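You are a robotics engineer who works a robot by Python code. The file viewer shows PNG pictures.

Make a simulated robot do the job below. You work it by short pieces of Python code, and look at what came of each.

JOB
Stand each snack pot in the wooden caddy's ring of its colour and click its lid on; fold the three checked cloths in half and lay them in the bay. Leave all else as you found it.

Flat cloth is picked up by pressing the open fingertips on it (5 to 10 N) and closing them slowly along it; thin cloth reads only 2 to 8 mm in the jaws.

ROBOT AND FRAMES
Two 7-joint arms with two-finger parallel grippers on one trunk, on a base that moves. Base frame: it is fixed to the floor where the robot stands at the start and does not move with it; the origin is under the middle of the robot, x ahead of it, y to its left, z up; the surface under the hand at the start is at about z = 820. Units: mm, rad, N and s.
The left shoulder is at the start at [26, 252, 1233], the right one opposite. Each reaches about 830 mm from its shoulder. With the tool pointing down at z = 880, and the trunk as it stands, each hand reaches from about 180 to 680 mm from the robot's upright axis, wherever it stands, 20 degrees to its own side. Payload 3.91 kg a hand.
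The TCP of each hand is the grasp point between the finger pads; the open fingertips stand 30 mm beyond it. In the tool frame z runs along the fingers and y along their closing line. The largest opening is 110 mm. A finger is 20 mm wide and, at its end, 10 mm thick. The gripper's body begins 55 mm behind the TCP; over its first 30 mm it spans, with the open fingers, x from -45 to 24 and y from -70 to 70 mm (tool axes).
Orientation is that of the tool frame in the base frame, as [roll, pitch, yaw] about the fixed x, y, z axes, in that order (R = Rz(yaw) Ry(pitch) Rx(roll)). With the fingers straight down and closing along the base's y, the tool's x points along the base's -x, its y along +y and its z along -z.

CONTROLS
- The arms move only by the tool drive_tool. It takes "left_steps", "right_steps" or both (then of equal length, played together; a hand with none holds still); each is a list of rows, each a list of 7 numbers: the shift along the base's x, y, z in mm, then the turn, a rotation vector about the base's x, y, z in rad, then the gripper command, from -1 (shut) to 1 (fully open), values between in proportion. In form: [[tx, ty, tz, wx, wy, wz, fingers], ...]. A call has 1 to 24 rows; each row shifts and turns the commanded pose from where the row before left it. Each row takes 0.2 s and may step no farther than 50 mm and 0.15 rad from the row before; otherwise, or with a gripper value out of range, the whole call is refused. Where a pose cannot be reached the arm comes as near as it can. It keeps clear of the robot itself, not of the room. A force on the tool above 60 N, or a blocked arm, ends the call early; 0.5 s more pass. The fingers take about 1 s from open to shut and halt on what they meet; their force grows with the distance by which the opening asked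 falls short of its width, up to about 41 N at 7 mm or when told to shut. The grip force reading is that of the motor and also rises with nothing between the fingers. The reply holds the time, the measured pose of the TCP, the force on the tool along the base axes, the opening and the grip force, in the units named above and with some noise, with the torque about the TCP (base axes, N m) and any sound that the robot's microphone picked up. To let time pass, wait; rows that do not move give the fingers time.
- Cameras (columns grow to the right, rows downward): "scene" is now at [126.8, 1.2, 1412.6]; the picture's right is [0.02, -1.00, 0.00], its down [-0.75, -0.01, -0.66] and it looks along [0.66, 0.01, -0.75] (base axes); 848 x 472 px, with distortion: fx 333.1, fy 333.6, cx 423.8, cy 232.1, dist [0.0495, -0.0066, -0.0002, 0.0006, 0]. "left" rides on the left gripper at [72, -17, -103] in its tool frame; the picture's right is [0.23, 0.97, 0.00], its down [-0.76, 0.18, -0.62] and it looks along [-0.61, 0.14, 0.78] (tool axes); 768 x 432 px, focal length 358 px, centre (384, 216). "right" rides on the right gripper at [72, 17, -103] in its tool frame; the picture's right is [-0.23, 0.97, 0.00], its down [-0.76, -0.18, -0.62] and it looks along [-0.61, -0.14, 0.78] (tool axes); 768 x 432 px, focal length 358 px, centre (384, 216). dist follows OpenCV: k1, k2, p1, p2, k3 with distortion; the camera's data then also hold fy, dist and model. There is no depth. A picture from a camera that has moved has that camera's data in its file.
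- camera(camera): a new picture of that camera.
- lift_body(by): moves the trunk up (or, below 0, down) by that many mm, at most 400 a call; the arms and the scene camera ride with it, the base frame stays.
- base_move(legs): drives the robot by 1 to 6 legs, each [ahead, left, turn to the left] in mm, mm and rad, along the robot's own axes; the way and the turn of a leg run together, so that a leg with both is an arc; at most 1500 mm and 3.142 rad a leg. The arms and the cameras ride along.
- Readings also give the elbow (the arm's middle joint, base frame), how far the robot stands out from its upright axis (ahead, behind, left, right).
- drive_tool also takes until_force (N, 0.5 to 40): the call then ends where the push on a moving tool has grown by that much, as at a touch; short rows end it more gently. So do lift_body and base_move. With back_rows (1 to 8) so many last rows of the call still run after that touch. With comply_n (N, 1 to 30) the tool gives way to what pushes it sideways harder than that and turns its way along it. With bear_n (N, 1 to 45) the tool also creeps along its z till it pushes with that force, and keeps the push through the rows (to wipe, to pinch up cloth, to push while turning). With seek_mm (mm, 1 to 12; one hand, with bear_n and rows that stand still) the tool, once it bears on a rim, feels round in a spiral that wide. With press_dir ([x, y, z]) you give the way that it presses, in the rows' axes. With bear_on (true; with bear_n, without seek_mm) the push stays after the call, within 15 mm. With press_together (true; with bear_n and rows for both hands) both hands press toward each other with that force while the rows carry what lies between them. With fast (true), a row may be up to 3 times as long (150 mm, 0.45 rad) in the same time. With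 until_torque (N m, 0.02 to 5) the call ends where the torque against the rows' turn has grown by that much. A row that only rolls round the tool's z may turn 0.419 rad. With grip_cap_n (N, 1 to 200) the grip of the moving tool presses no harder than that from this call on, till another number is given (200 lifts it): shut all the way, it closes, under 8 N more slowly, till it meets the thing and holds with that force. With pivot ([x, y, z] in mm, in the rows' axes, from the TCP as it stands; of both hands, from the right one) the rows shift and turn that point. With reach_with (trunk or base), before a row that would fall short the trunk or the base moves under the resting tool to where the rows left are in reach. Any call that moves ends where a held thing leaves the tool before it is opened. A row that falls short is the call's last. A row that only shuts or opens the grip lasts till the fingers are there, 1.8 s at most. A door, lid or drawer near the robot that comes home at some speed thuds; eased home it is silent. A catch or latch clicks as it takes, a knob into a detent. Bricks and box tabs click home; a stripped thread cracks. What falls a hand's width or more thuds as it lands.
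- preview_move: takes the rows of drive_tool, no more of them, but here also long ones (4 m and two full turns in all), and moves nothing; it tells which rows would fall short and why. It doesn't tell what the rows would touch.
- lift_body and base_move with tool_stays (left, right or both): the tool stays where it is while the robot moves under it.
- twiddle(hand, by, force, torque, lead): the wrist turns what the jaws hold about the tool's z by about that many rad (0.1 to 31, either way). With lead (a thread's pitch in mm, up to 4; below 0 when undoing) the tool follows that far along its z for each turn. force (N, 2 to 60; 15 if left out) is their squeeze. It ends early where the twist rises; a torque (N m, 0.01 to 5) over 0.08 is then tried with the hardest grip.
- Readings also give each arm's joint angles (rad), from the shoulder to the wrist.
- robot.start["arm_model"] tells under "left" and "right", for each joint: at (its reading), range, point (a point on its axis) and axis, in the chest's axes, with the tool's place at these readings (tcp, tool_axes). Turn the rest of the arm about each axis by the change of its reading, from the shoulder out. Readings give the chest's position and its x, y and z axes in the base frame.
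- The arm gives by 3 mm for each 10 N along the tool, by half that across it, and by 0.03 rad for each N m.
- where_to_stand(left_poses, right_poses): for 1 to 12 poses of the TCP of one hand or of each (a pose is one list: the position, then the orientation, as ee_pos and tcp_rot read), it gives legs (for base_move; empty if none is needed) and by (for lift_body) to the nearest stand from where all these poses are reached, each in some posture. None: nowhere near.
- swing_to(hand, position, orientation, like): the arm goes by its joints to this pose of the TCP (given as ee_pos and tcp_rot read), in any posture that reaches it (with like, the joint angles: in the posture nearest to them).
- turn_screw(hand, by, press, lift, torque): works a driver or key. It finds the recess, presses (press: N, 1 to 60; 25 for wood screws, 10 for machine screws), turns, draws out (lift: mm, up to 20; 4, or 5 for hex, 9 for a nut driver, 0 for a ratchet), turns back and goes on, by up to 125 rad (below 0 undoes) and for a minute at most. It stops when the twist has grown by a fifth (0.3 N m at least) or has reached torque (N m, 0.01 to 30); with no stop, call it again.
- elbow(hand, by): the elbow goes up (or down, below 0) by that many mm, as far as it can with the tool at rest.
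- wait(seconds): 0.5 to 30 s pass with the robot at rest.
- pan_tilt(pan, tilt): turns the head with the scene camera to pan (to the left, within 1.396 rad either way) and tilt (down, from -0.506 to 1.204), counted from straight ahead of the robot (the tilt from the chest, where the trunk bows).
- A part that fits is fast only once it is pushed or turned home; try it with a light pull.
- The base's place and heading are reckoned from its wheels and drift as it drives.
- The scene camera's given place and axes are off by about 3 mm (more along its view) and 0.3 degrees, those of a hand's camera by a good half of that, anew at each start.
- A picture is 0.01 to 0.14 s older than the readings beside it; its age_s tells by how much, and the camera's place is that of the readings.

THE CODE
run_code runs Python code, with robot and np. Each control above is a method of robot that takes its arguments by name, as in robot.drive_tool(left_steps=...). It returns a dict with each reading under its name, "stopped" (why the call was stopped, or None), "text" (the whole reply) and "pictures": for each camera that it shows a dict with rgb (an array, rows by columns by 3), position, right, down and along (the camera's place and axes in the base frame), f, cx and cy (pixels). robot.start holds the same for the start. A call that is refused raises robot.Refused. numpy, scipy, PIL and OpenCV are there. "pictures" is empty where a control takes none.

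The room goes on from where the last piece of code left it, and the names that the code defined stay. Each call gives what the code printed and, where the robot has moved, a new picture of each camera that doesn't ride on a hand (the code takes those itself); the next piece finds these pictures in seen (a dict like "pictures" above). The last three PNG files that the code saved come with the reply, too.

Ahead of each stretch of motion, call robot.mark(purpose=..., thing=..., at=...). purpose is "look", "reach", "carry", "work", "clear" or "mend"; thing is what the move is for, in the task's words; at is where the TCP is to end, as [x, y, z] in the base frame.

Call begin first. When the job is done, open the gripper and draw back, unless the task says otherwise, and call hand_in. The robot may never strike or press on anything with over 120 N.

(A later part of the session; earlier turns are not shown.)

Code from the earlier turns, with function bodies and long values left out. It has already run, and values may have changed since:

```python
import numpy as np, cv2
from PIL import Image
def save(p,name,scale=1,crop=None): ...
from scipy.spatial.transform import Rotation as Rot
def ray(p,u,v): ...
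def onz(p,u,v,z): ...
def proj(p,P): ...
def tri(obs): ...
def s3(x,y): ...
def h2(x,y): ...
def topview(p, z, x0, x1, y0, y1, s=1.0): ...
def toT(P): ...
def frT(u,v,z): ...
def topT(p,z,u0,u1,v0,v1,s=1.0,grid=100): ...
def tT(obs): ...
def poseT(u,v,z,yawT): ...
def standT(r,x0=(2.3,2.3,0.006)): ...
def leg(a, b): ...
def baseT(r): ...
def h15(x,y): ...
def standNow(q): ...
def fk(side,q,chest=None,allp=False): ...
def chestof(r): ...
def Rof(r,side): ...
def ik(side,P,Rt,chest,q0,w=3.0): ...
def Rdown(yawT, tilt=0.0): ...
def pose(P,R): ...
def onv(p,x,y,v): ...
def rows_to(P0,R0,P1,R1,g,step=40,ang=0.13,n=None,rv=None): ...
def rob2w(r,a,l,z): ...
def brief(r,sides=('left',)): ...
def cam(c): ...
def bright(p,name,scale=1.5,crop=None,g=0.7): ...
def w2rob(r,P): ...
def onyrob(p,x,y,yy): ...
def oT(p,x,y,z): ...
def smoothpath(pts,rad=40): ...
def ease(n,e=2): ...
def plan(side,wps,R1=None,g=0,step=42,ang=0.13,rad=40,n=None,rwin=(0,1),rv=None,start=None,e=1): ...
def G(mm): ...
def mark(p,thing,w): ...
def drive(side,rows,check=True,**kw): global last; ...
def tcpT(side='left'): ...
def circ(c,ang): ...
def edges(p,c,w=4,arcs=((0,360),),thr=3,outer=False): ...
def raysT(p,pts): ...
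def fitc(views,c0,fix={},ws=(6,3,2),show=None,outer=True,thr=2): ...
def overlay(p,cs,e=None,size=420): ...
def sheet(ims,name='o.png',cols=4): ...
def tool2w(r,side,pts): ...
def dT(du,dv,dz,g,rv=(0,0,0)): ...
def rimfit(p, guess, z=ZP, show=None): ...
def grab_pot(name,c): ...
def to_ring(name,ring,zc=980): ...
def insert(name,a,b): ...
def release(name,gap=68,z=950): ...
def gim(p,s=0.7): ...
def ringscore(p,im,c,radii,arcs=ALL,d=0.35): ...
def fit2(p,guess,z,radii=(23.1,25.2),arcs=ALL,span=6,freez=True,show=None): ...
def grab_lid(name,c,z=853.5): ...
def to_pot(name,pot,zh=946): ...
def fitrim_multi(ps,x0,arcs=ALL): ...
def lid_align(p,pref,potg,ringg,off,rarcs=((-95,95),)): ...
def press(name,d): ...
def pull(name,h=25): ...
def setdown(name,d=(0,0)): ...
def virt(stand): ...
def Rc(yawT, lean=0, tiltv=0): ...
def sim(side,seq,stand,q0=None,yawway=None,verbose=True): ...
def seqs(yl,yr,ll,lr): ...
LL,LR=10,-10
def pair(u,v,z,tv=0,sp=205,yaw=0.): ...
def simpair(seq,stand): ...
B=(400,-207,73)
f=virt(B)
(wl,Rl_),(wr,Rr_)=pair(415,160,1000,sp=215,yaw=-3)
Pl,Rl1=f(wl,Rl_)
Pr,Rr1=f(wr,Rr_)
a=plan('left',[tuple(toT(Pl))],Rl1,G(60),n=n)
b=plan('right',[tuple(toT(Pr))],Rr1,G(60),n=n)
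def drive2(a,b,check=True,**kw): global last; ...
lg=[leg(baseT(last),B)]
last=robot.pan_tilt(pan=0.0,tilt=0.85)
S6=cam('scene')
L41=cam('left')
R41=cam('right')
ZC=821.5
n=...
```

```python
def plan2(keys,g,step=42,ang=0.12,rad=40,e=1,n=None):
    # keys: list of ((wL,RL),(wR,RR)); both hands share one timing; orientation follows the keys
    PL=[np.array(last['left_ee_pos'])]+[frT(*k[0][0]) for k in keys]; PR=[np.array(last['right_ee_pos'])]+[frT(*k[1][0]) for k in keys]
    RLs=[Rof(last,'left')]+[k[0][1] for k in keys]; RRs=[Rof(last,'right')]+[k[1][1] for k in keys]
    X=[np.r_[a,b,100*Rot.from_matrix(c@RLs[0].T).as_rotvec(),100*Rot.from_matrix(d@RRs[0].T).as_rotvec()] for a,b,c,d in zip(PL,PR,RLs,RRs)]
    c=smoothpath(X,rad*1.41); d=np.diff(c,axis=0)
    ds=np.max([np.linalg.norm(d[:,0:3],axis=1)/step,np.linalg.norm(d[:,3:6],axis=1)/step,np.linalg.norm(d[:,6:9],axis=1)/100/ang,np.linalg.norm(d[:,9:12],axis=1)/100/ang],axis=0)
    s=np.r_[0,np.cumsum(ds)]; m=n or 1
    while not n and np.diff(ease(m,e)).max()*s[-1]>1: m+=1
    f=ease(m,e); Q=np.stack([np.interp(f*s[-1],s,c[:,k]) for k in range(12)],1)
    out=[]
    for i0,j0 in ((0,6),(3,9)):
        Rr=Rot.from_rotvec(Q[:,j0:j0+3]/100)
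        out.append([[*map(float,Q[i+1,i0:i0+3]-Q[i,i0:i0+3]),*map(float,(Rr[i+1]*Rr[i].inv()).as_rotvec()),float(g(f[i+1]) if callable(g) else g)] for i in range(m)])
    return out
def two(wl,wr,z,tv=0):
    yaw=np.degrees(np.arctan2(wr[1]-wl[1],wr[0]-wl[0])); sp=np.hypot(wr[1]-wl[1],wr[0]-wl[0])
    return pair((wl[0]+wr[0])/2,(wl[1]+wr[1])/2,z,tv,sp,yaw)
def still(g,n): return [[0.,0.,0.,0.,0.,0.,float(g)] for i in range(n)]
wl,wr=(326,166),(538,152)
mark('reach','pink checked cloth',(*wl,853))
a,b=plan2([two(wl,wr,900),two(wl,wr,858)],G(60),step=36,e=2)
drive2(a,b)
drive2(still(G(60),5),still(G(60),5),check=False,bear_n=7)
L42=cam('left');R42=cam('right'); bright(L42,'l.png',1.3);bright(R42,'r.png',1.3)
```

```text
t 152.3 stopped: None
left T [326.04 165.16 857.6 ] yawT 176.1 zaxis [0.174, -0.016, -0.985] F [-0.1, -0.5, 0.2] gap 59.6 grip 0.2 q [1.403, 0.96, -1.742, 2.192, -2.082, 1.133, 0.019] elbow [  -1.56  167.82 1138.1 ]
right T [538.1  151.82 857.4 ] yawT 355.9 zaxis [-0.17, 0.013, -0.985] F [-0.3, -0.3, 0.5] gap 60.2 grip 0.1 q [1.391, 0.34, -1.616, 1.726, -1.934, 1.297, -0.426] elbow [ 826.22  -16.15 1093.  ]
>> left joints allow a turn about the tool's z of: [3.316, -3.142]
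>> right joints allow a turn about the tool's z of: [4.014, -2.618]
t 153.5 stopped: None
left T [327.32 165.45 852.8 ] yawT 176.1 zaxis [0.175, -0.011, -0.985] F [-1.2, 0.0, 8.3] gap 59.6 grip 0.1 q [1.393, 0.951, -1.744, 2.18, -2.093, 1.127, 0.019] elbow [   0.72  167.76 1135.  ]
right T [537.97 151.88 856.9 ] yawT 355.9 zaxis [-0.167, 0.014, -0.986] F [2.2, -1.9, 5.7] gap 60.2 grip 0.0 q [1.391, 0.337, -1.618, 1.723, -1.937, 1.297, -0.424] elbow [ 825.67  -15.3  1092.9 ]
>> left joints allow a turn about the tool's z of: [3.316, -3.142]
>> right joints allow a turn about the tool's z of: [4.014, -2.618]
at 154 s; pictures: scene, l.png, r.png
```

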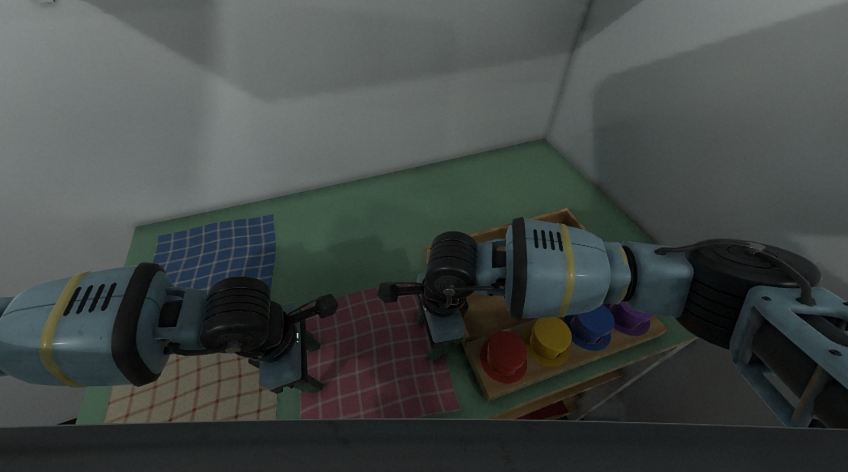

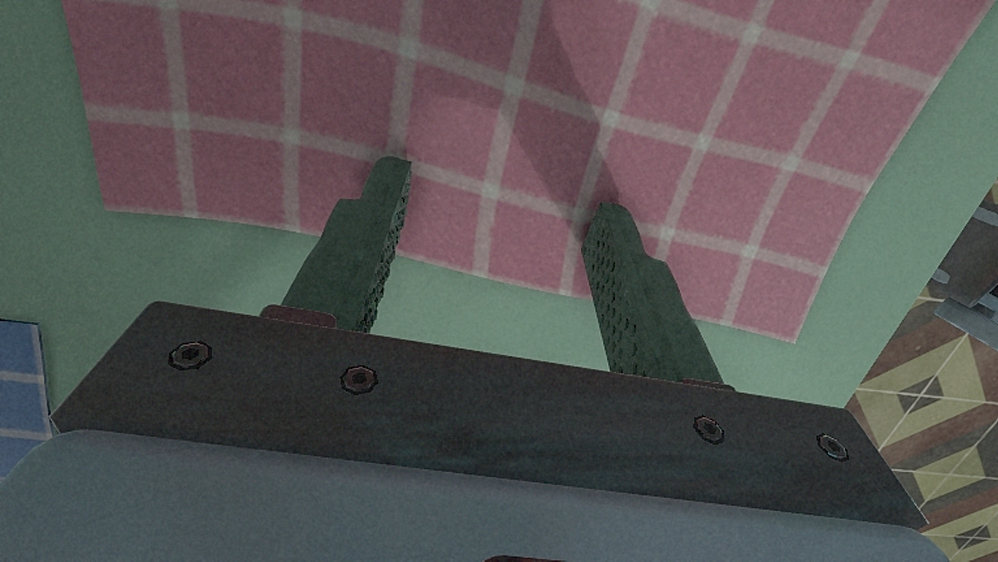

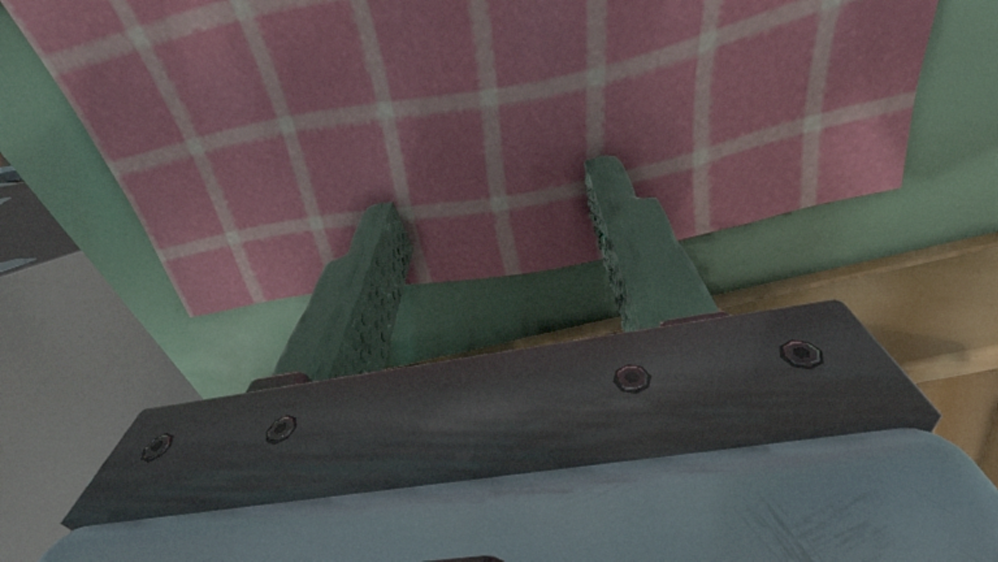

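```python
def closing(g0=60,step=6):
    gs=list(np.arange(g0-step,11.9,-step))
    return [[0.,0.,0.,0.,0.,0.,G(x)] for x in gs]+still(-1,3)
mark('work','pink checked cloth',(*wl,853))
drive2(closing(),closing(),check=False,bear_n=7,grip_cap_n=200)
L43=cam('left');R43=cam('right'); bright(L43,'l.png',1.3);bright(R43,'r.png',1.3)
bright(cam('scene'),'s.png',4,(230,230,520,430))
```

```text
t 162.3 stopped: None
left T [328.64 164.04 852.9 ] yawT 176.1 zaxis [0.18, -0.013, -0.984] F [1.3, -4.1, 7.3] gap 2.8 grip 7.3 q [1.388, 0.949, -1.738, 2.183, -2.096, 1.126, 0.023] elbow [   0.67  167.63 1134.  ]
right T [535.24 153.05 859.8 ] yawT 356.6 zaxis [-0.181, 0.021, -0.983] F [-2.6, 4.7, 8.3] gap 2.2 grip 41.1 q [1.391, 0.34, -1.611, 1.728, -1.937, 1.286, -0.435] elbow [ 826.19  -16.06 1093.  ]
>> left joints allow a turn about the tool's z of: [3.316, -3.142]
>> right joints allow a turn about the tool's z of: [4.014, -2.618]
at 162 s; pictures: scene, l.png, r.png, s.png
```

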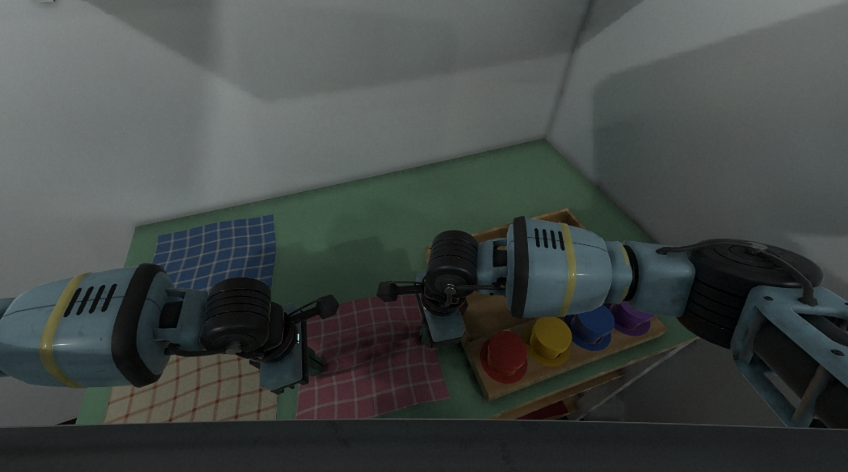

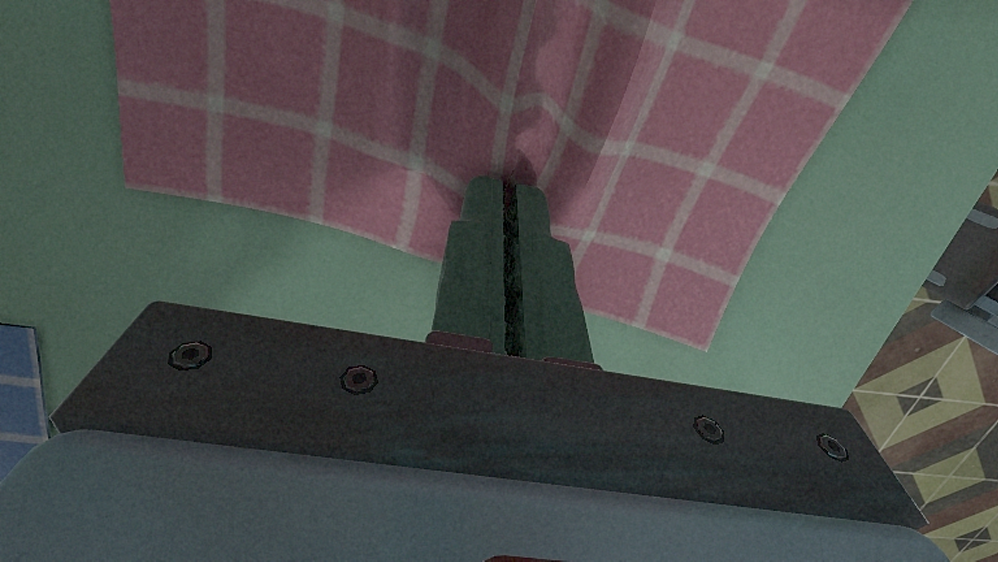

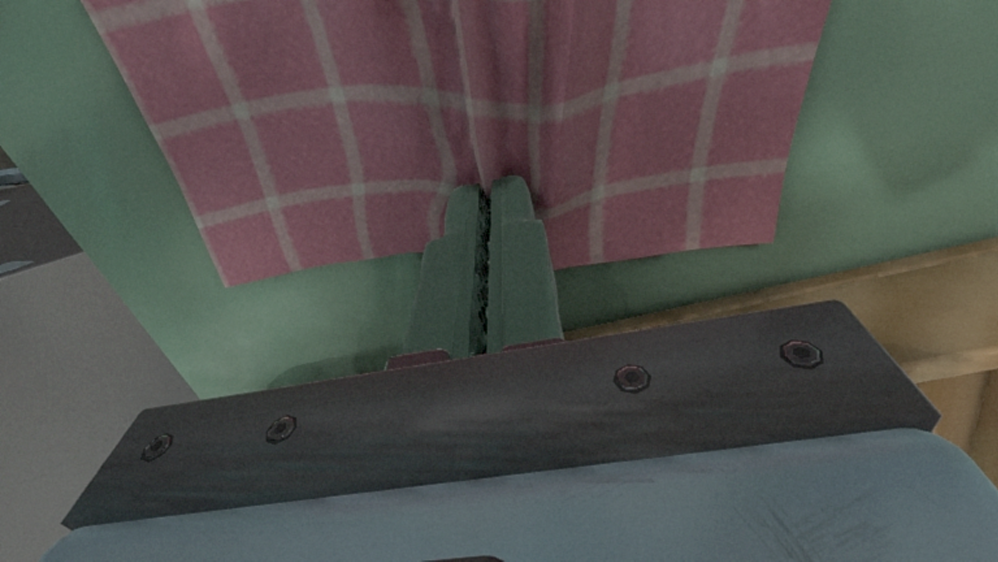

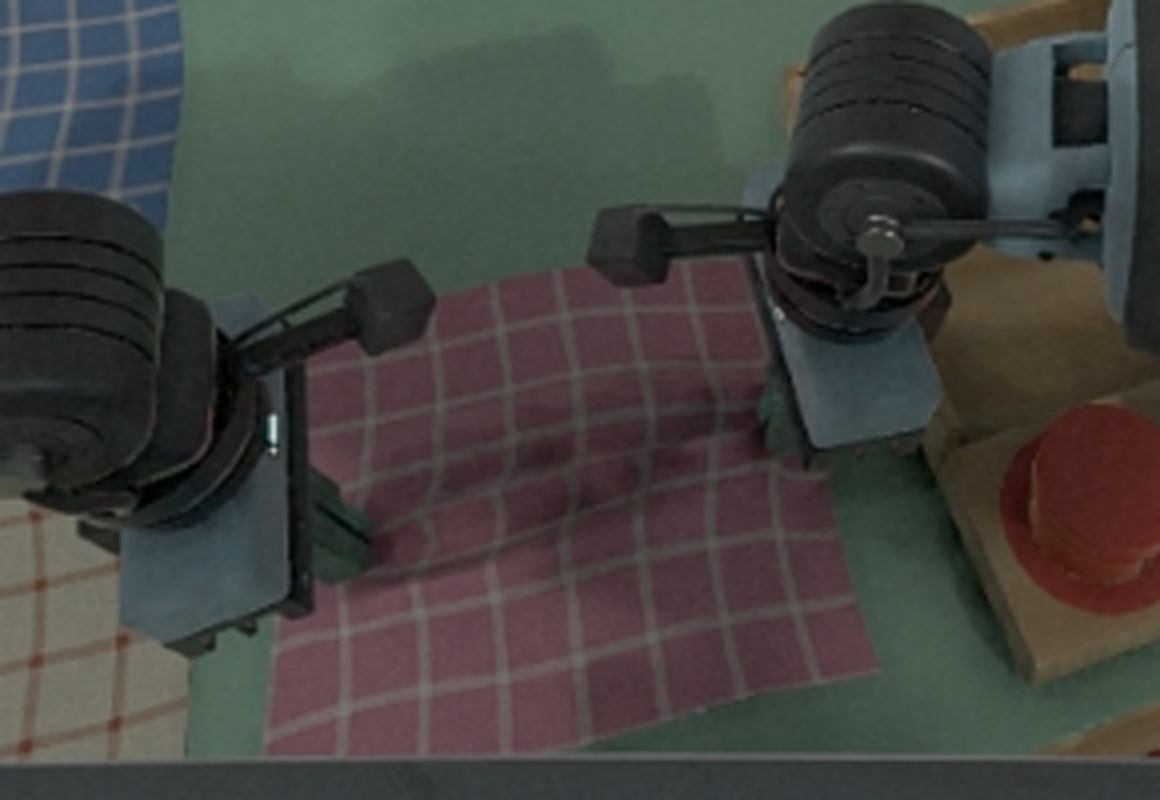

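```python
def h13(x,y): return ((x+.5)/1.3-.5,(y+.5)/1.3-.5)
print('L before',oT(L42,*h13(105,209),ZC),oT(L42,*h13(797,343),ZC),'after',oT(L43,*h13(126,186),ZC),oT(L43,*h13(708,351),ZC))
print('R before',oT(R42,*h13(190,317),825),oT(R42,*h13(901,188),825),'after',oT(R43,*h13(226,287),825),oT(R43,*h13(774,243),825))
mark('work','pink checked cloth',(*wl,1000))
up=[6,10,16,22,26,26,22,16,8]
drive2([dT(-0.3*(i<5),0,h,-1) for i,h in enumerate(up)],[dT(0.3*(i<5),0,h,-1) for i,h in enumerate(up)],check=False)
L44=cam('left');R44=cam('right'); bright(L44,'l.png',1.3);bright(R44,'r.png',1.3)
S7=cam('scene');bright(S7,'s.png',4,(220,220,520,430))
```

```text
L before [311.73 288.2  821.5 ] [291.27  39.02 821.5 ] after [322.   279.08 821.5 ] [284.49  72.19 821.5 ]
R before [544.04  23.94 825.  ] [564.71 275.35 825.  ] after [535.08  45.64 825.  ] [571.45 240.92 825.  ]
t 164.5 stopped: None
left T [ 326.41  165.3  1002.4 ] yawT 176.1 zaxis [0.179, -0.011, -0.984] F [2.8, -1.7, 0.1] gap 2.6 grip 7.7 q [1.656, 1.031, -1.55, 2.377, -1.724, 1.368, 0.042] elbow [ -15.63  170.72 1200.1 ]
right T [ 538.69  151.41 1007.7 ] yawT 356.5 zaxis [-0.177, 0.012, -0.984] F [-2.6, 1.3, 0.0] gap 2.2 grip 41.1 q [1.602, 0.367, -1.44, 1.888, -1.691, 1.515, -0.344] elbow [ 840.87    0.33 1166.1 ]
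>> left joints allow a turn about the tool's z of: [2.967, -2.967]
>> right joints allow a turn about the tool's z of: [3.491, -2.618]
at 167 s; pictures: scene, l.png, r.png, s.png
```

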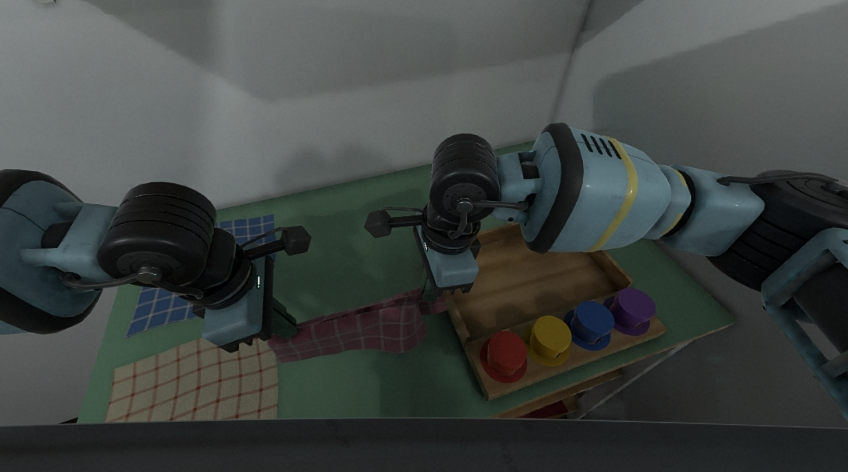

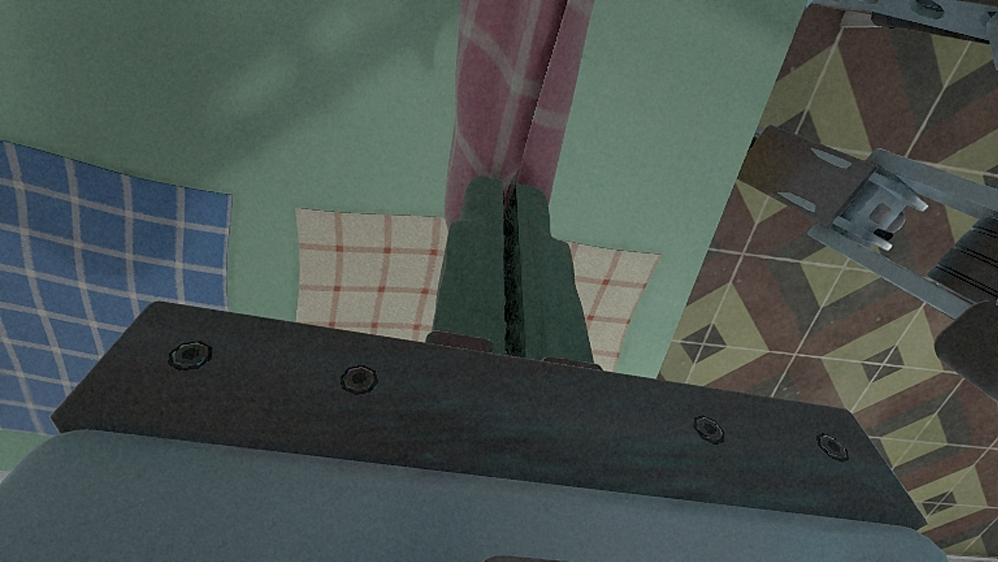

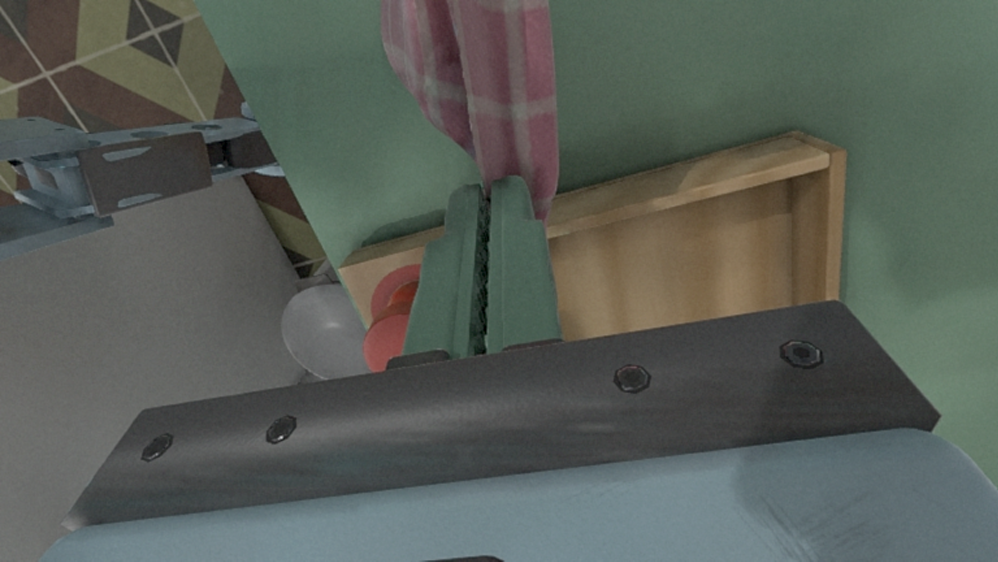

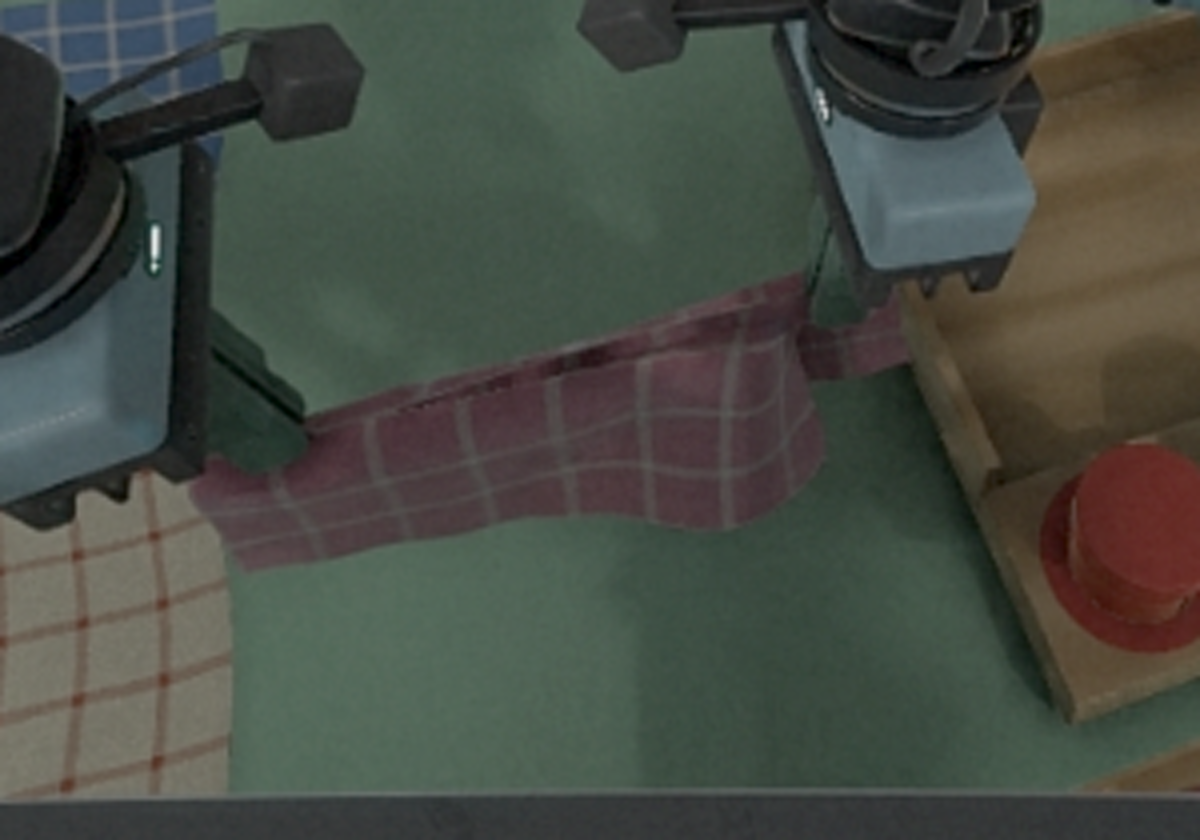

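```python
def avgcam(c,n=4):
    ps=[cam(c) for i in range(n)]; p=dict(ps[-1]); p['rgb']=np.mean([q['rgb'] for q in ps],0).astype(np.uint8); return p
S7=avgcam('scene')
bright(S7,'s.png',7,(255,270,465,375),g=0.55)
bright(R44,'r.png',4,(270,0,480,200),g=0.7)
bright(L44,'l.png',4,(300,0,510,200),g=0.6)
def onvT(p,x,y,v): return onv(p,x,y,v)
for n,(x,y) in dict(NLcorner=(245,571),bot_mid=(590,515),bulge=(720,530),farR=(910,360)).items():
    print(n,onv(S7,220+x/4,220+y/4,150))
```

```text
NLcorner [310.83 150.   917.93]
bot_mid [431.13 150.   868.63]
bulge [483.54 150.   809.11]
farR [570.45 150.   913.98]
at 168 s; pictures: s.png, r.png, l.png
```

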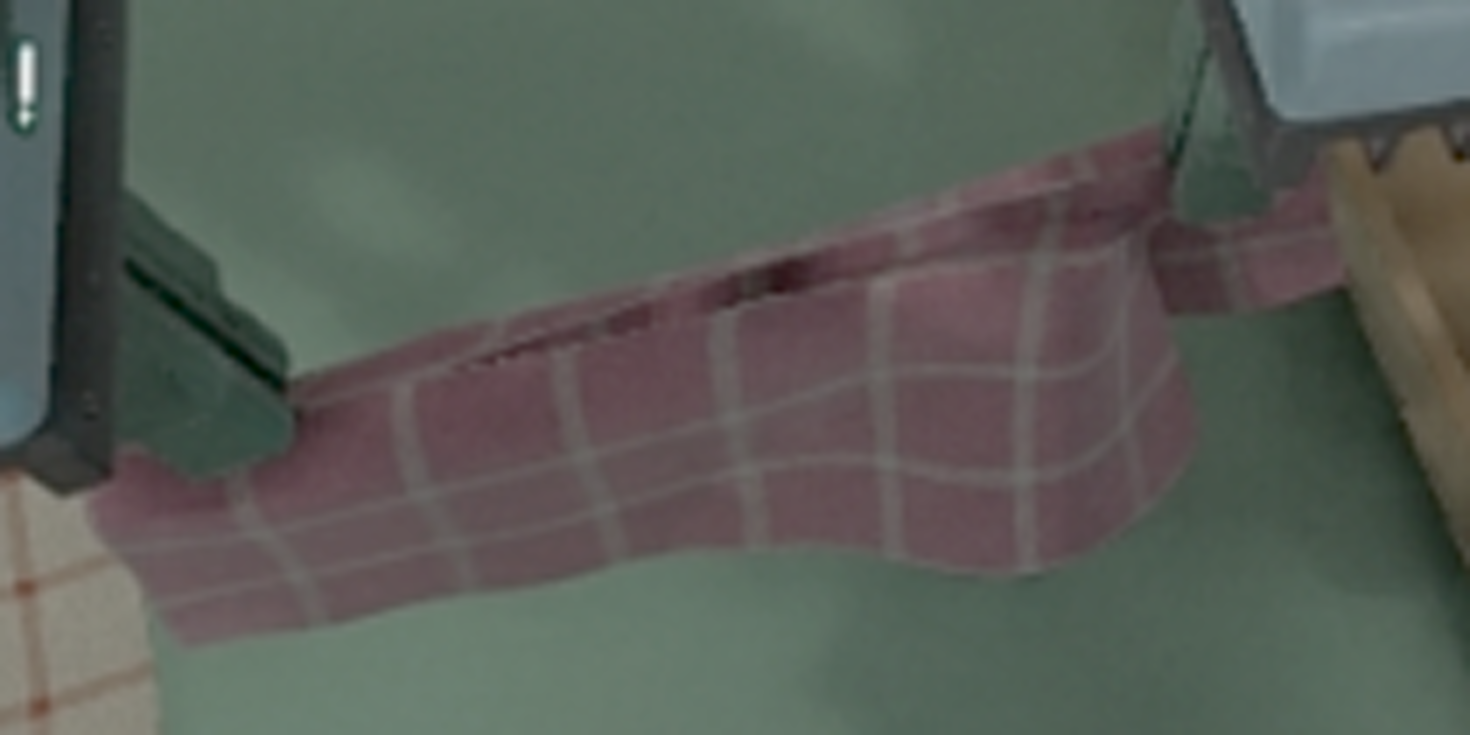

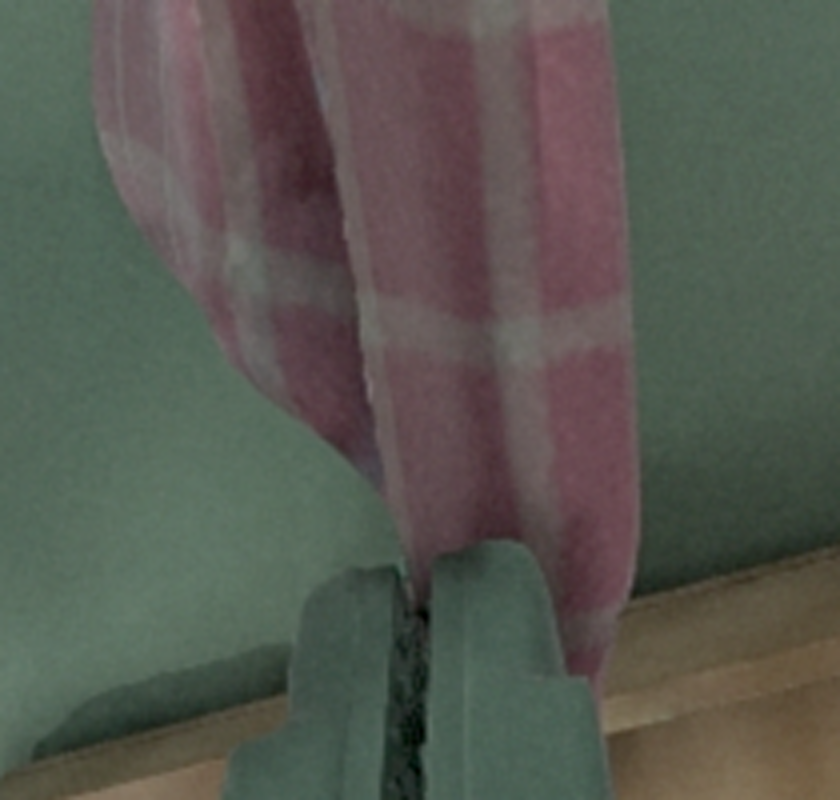

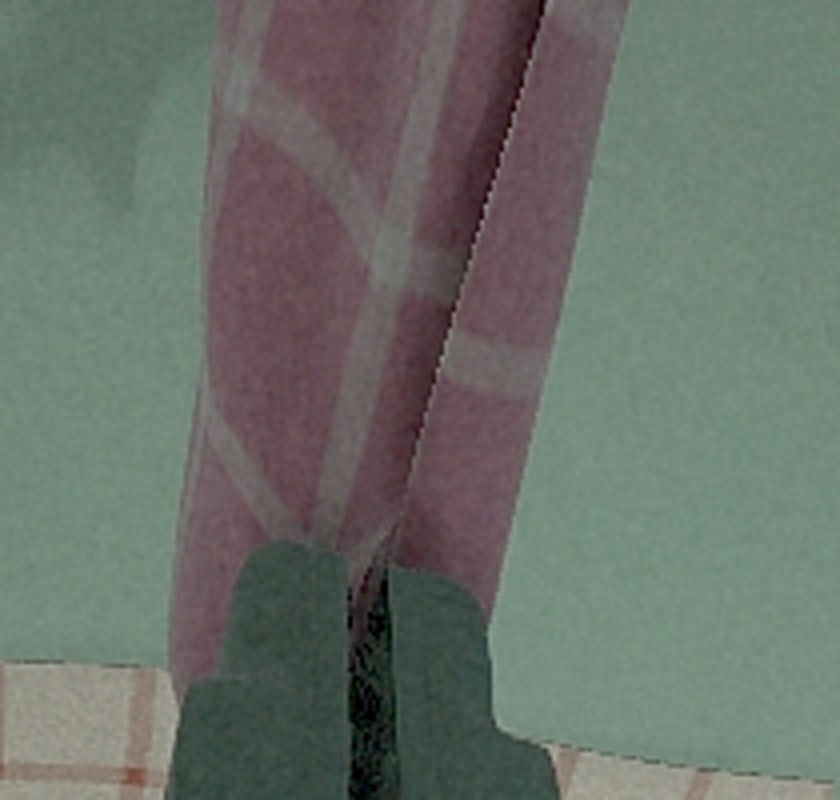

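```python
DZR=4.5
def form(u,v,z,tv=0,sp=210,yaw=0.):
    (a,Ra),(b,Rb_)=pair(u,v,z,tv,sp,yaw); return (a,Ra),((b[0],b[1],b[2]+DZR),Rb_)
print(np.linalg.norm(tcpT('left')-tcpT('right')))
SP=210.5
k=[form(470,175,1052,2,SP,-3),form(700,280,1052,9,SP,0),form(762,296,1030,10,SP,0)]
mark('carry','pink checked cloth',k[-1][0][0])
a,b=plan2(k,-1,step=34,e=3,rad=60); print(len(a))
drive2(a,b)
L45=cam('left');R45=cam('right'); bright(L45,'l.png',1.3);bright(R45,'r.png',1.3)
S8=cam('scene');bright(S8,'s.png',4,(380,150,700,400))
```

```text
212.80145676193095
15
t 171.2 stopped: None
left T [ 655.97  296.45 1029.5 ] yawT 178.5 zaxis [0.168, 0.166, -0.972] F [1.7, -1.3, -0.1] gap 2.6 grip 7.7 q [1.777, -0.03, -1.546, 1.091, -1.773, 1.384, -0.113] elbow [ 322.67  199.87 1215.1 ]
right T [ 866.76  296.6  1034.3 ] yawT 1.4 zaxis [-0.172, 0.17, -0.97] F [-1.7, 0.5, -0.2] gap 2.2 grip 41.4 q [1.676, 0.586, -1.302, 1.042, -1.614, 1.482, -1.487] elbow [ 899.15  -43.09 1194.9 ]
>> left joints allow a turn about the tool's z of: [2.793, -3.142]
>> right joints allow a turn about the tool's z of: [4.363, -1.396]
at 172 s; pictures: scene, l.png, r.png, s.png
```

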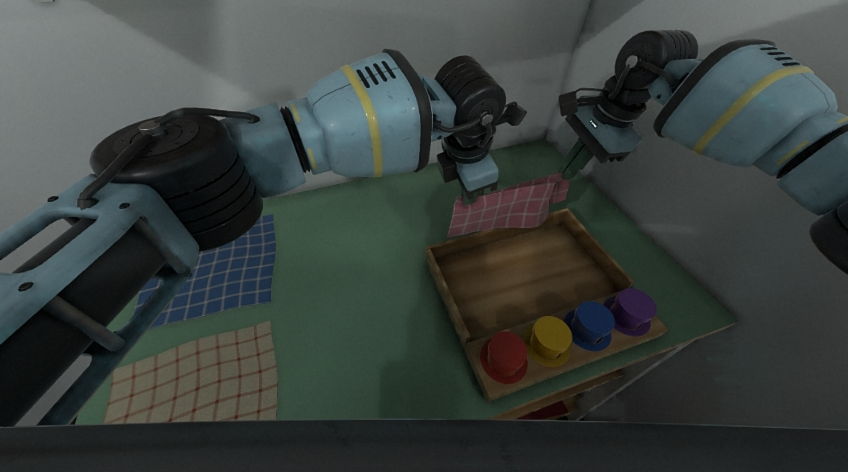

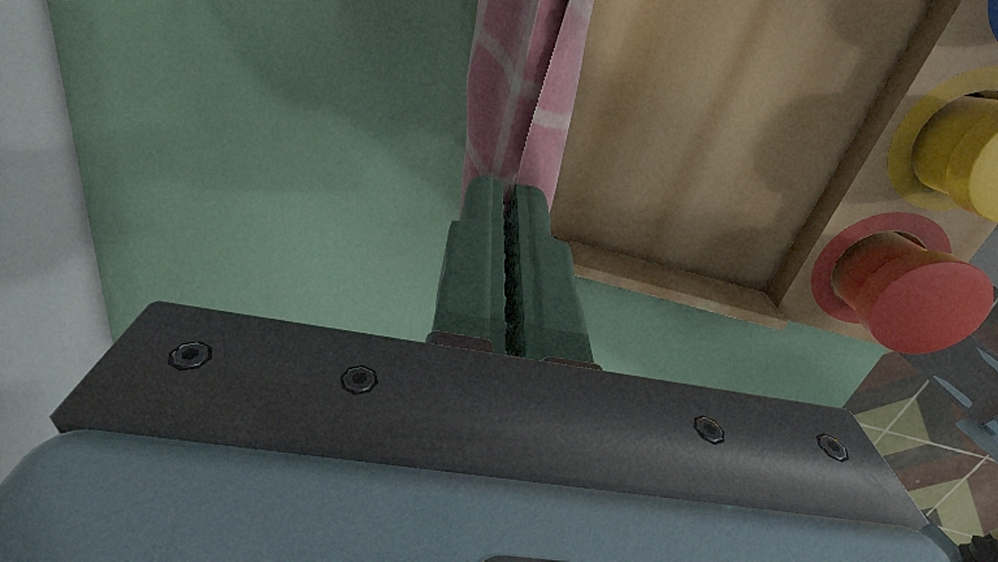

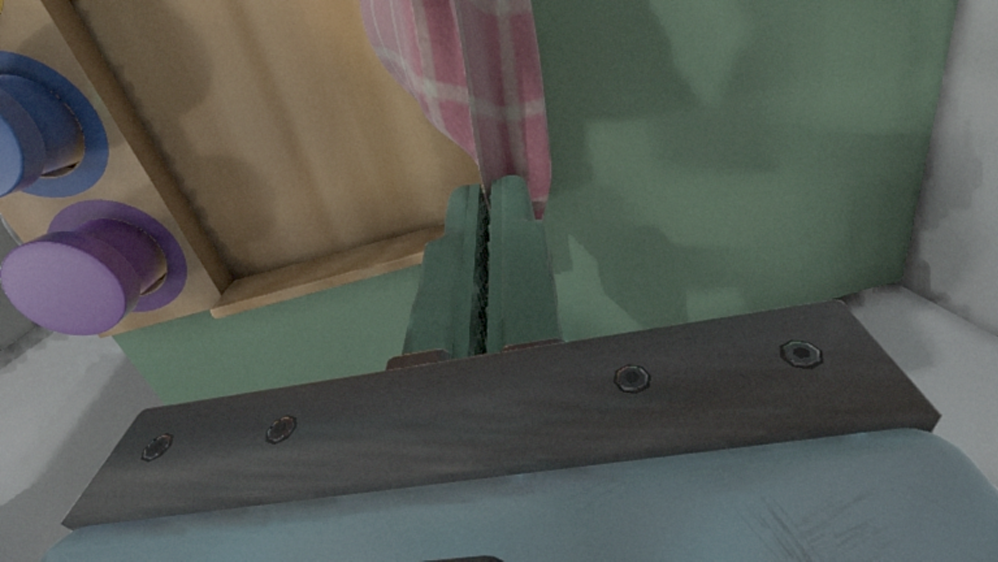

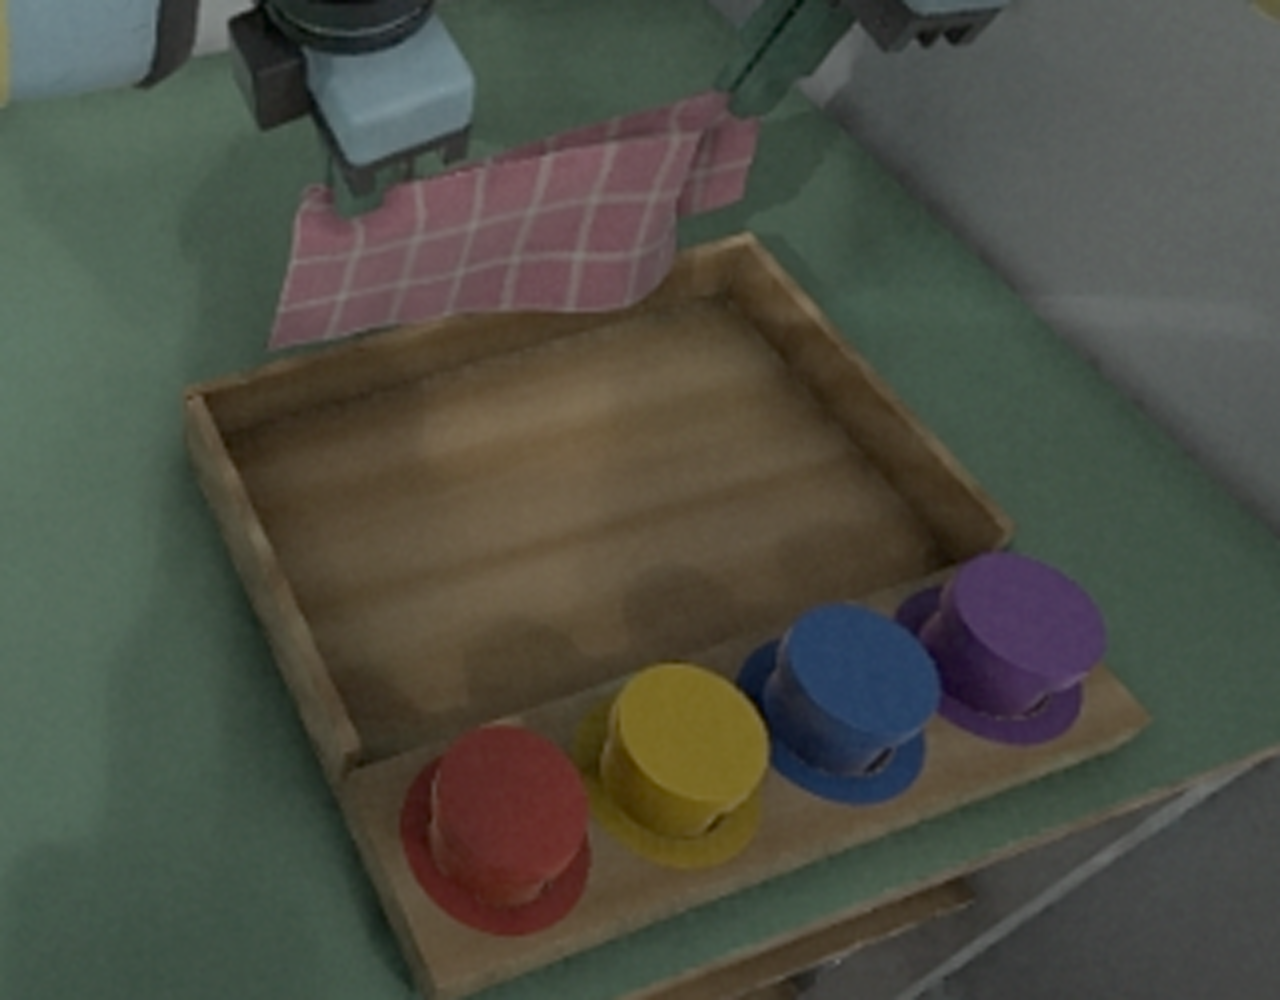

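```python
print('L floor corner',oT(L45,*h13(778,306),830),'R floor corner',oT(R45,*h13(232,278),834),'R wall corner',oT(R45,*h13(900,285),825))
print('hang',[onv(S8,380+x/4,150+y/4,v) for x,y,v in [(271,347,295),(742,202,315),(610,310,280)]])
k=[form(762,290,985,10,SP),form(762,262,958,9,SP),form(762,210,910,5,SP),form(762,168,876,1,SP),form(762,158,869,0,SP)]
mark('carry','pink checked cloth',k[-1][0][0])
a,b=plan2(k,-1,step=16,e=2,rad=25); print(len(a))
drive2(a,b)
L46=cam('left');R46=cam('right'); bright(L46,'l.png',1.3);bright(R46,'r.png',1.3)
S9=cam('scene');bright(S9,'s.png',4,(380,150,700,400))
```

```text
L floor corner [582.73  98.62 830.  ] R floor corner [920.35 116.02 834.  ] R wall corner [1094.17  645.86  825.  ]
hang [array([628.7 , 295.  , 916.38]), array([910.95, 315.  , 906.89]), array([813.41, 280.  , 891.84])]
16
t 175.7 stopped: None
left T [656.92 157.77 869.  ] yawT 180.0 zaxis [0.179, 0.004, -0.984] F [1.4, -1.0, 0.7] gap 2.6 grip 7.3 q [1.485, -0.049, -1.686, 1.307, -1.908, 1.218, 0.176] elbow [ 321.42  177.85 1118.9 ]
right T [867.85 157.55 873.2 ] yawT 359.8 zaxis [-0.17, 0.006, -0.985] F [-1.1, 0.4, 0.6] gap 2.2 grip 41.0 q [1.381, 0.873, -1.415, 1.45, -1.66, 1.311, -1.358] elbow [ 945.28 -139.79 1134.1 ]
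>> left joints allow a turn about the tool's z of: [3.142, -3.142]
>> right joints allow a turn about the tool's z of: [4.363, -1.571]
at 176 s; pictures: scene, l.png, r.png, s.png
```

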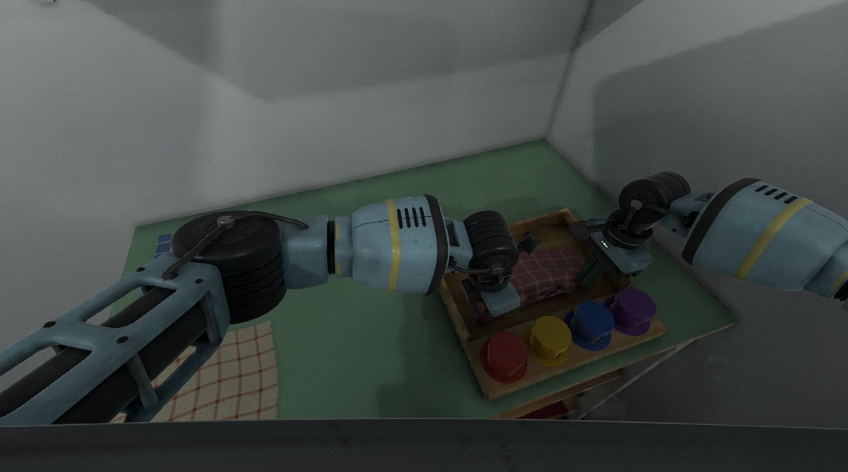

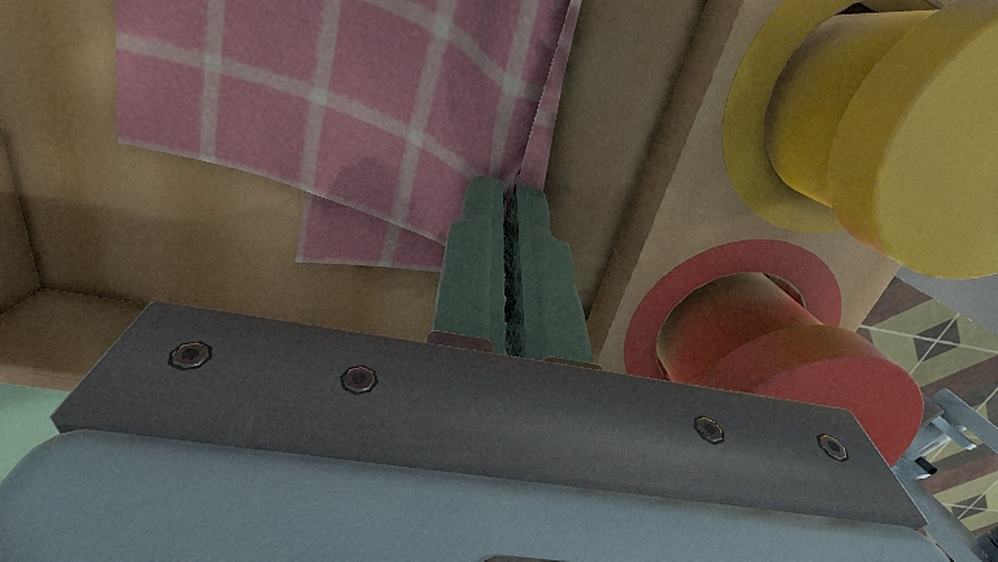

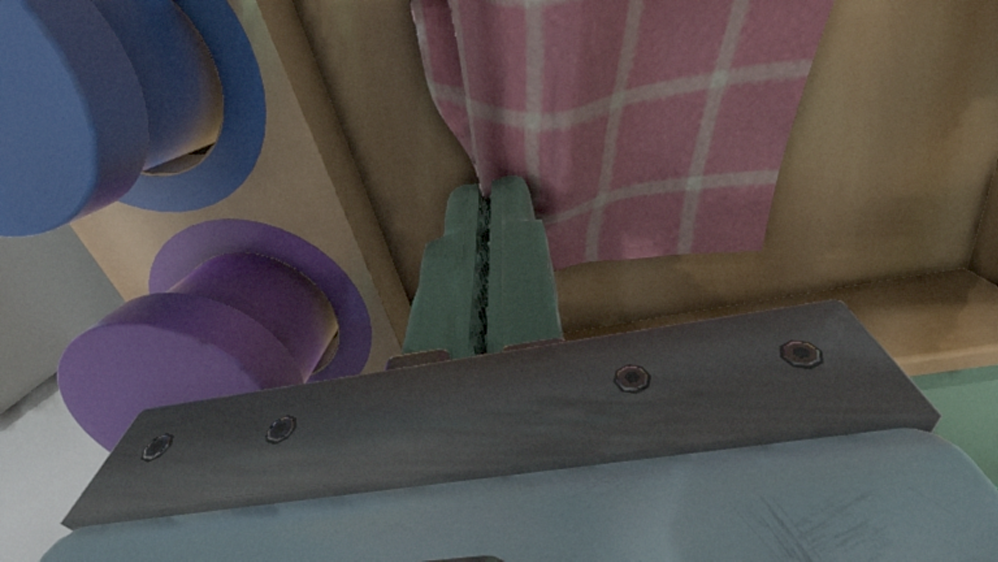

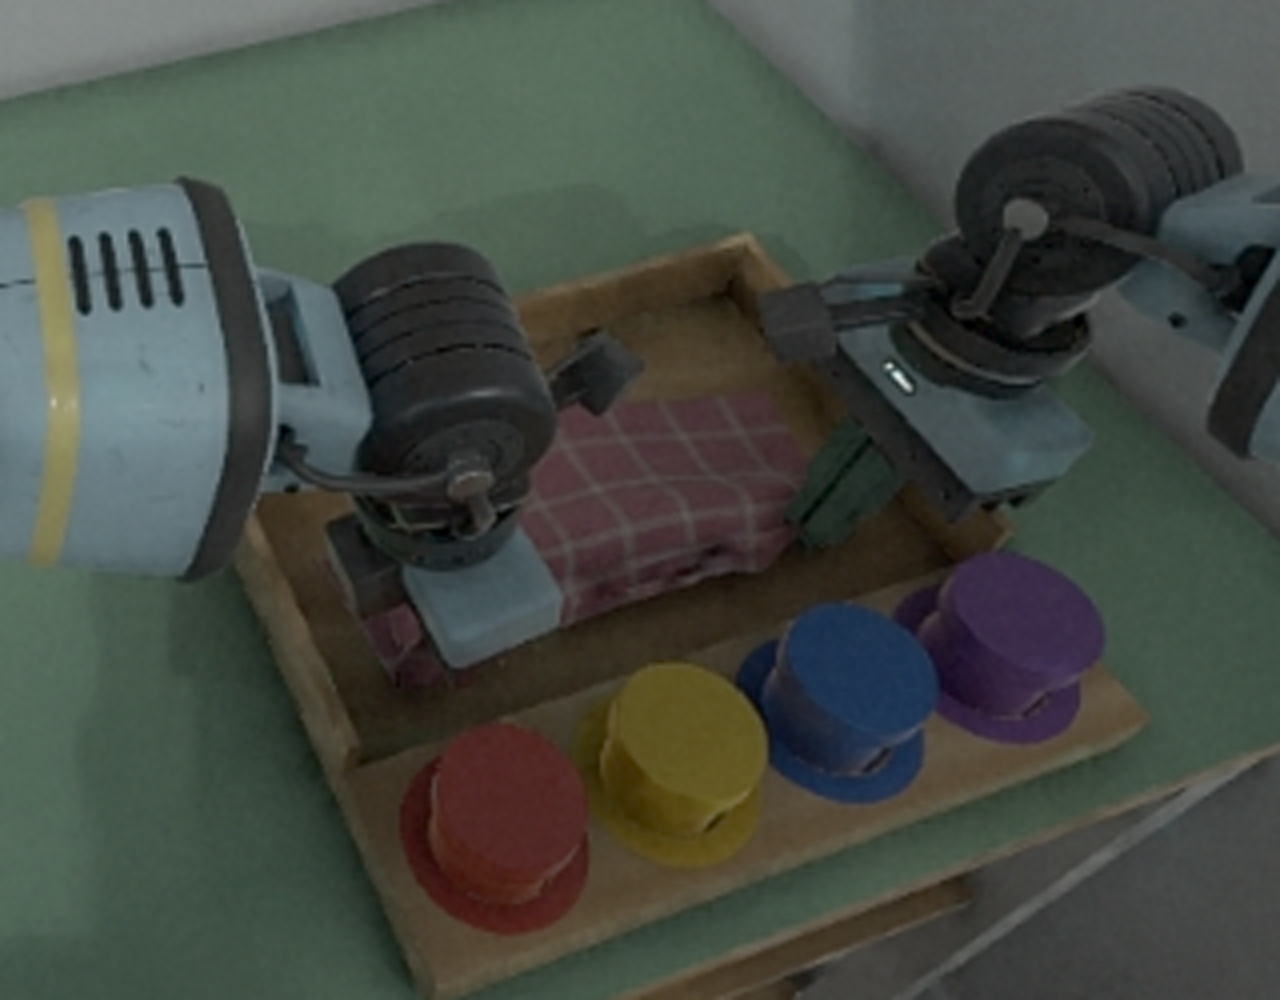

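```python
print(oT(L46,*h13(118,141),836),oT(L46,*h13(296,262),832),oT(R46,*h13(765,249),838))
k=[form(762,158,885,0,SP),form(750,175,990,0,SP)]
mark('clear','pink checked cloth',k[-1][0][0])
a,b=plan2(k,G(40),step=26,e=2,rad=15)
drive2(still(G(30),1)+a,still(G(30),1)+b)
L47=cam('left');R47=cam('right'); bright(L47,'l.png',1.3);bright(R47,'r.png',1.3)
S10=avgcam('scene');bright(S10,'s.png',6,(420,200,650,360))
```

```text
[655.52 273.87 836.  ] [622.95 222.72 832.  ] [901.18 244.12 838.  ]
t 178.1 stopped: None
left T [644.49 175.21 990.5 ] yawT 180.1 zaxis [0.168, -0.001, -0.986] F [0.0, -0.4, -0.1] gap 39.6 grip 0.0 q [1.672, 0.024, -1.546, 1.449, -1.752, 1.407, 0.192] elbow [ 304.85  203.54 1182.  ]
right T [855.33 174.95 994.6 ] yawT 0.3 zaxis [-0.174, -0.006, -0.985] F [-0.1, 0.3, 0.2] gap 40.2 grip 0.1 q [1.564, 0.873, -1.335, 1.529, -1.567, 1.555, -1.276] elbow [ 950.54 -125.97 1177.  ]
>> left joints allow a turn about the tool's z of: [3.142, -3.142]
>> right joints allow a turn about the tool's z of: [4.189, -1.571]
at 178 s; pictures: scene, l.png, r.png, s.png
```

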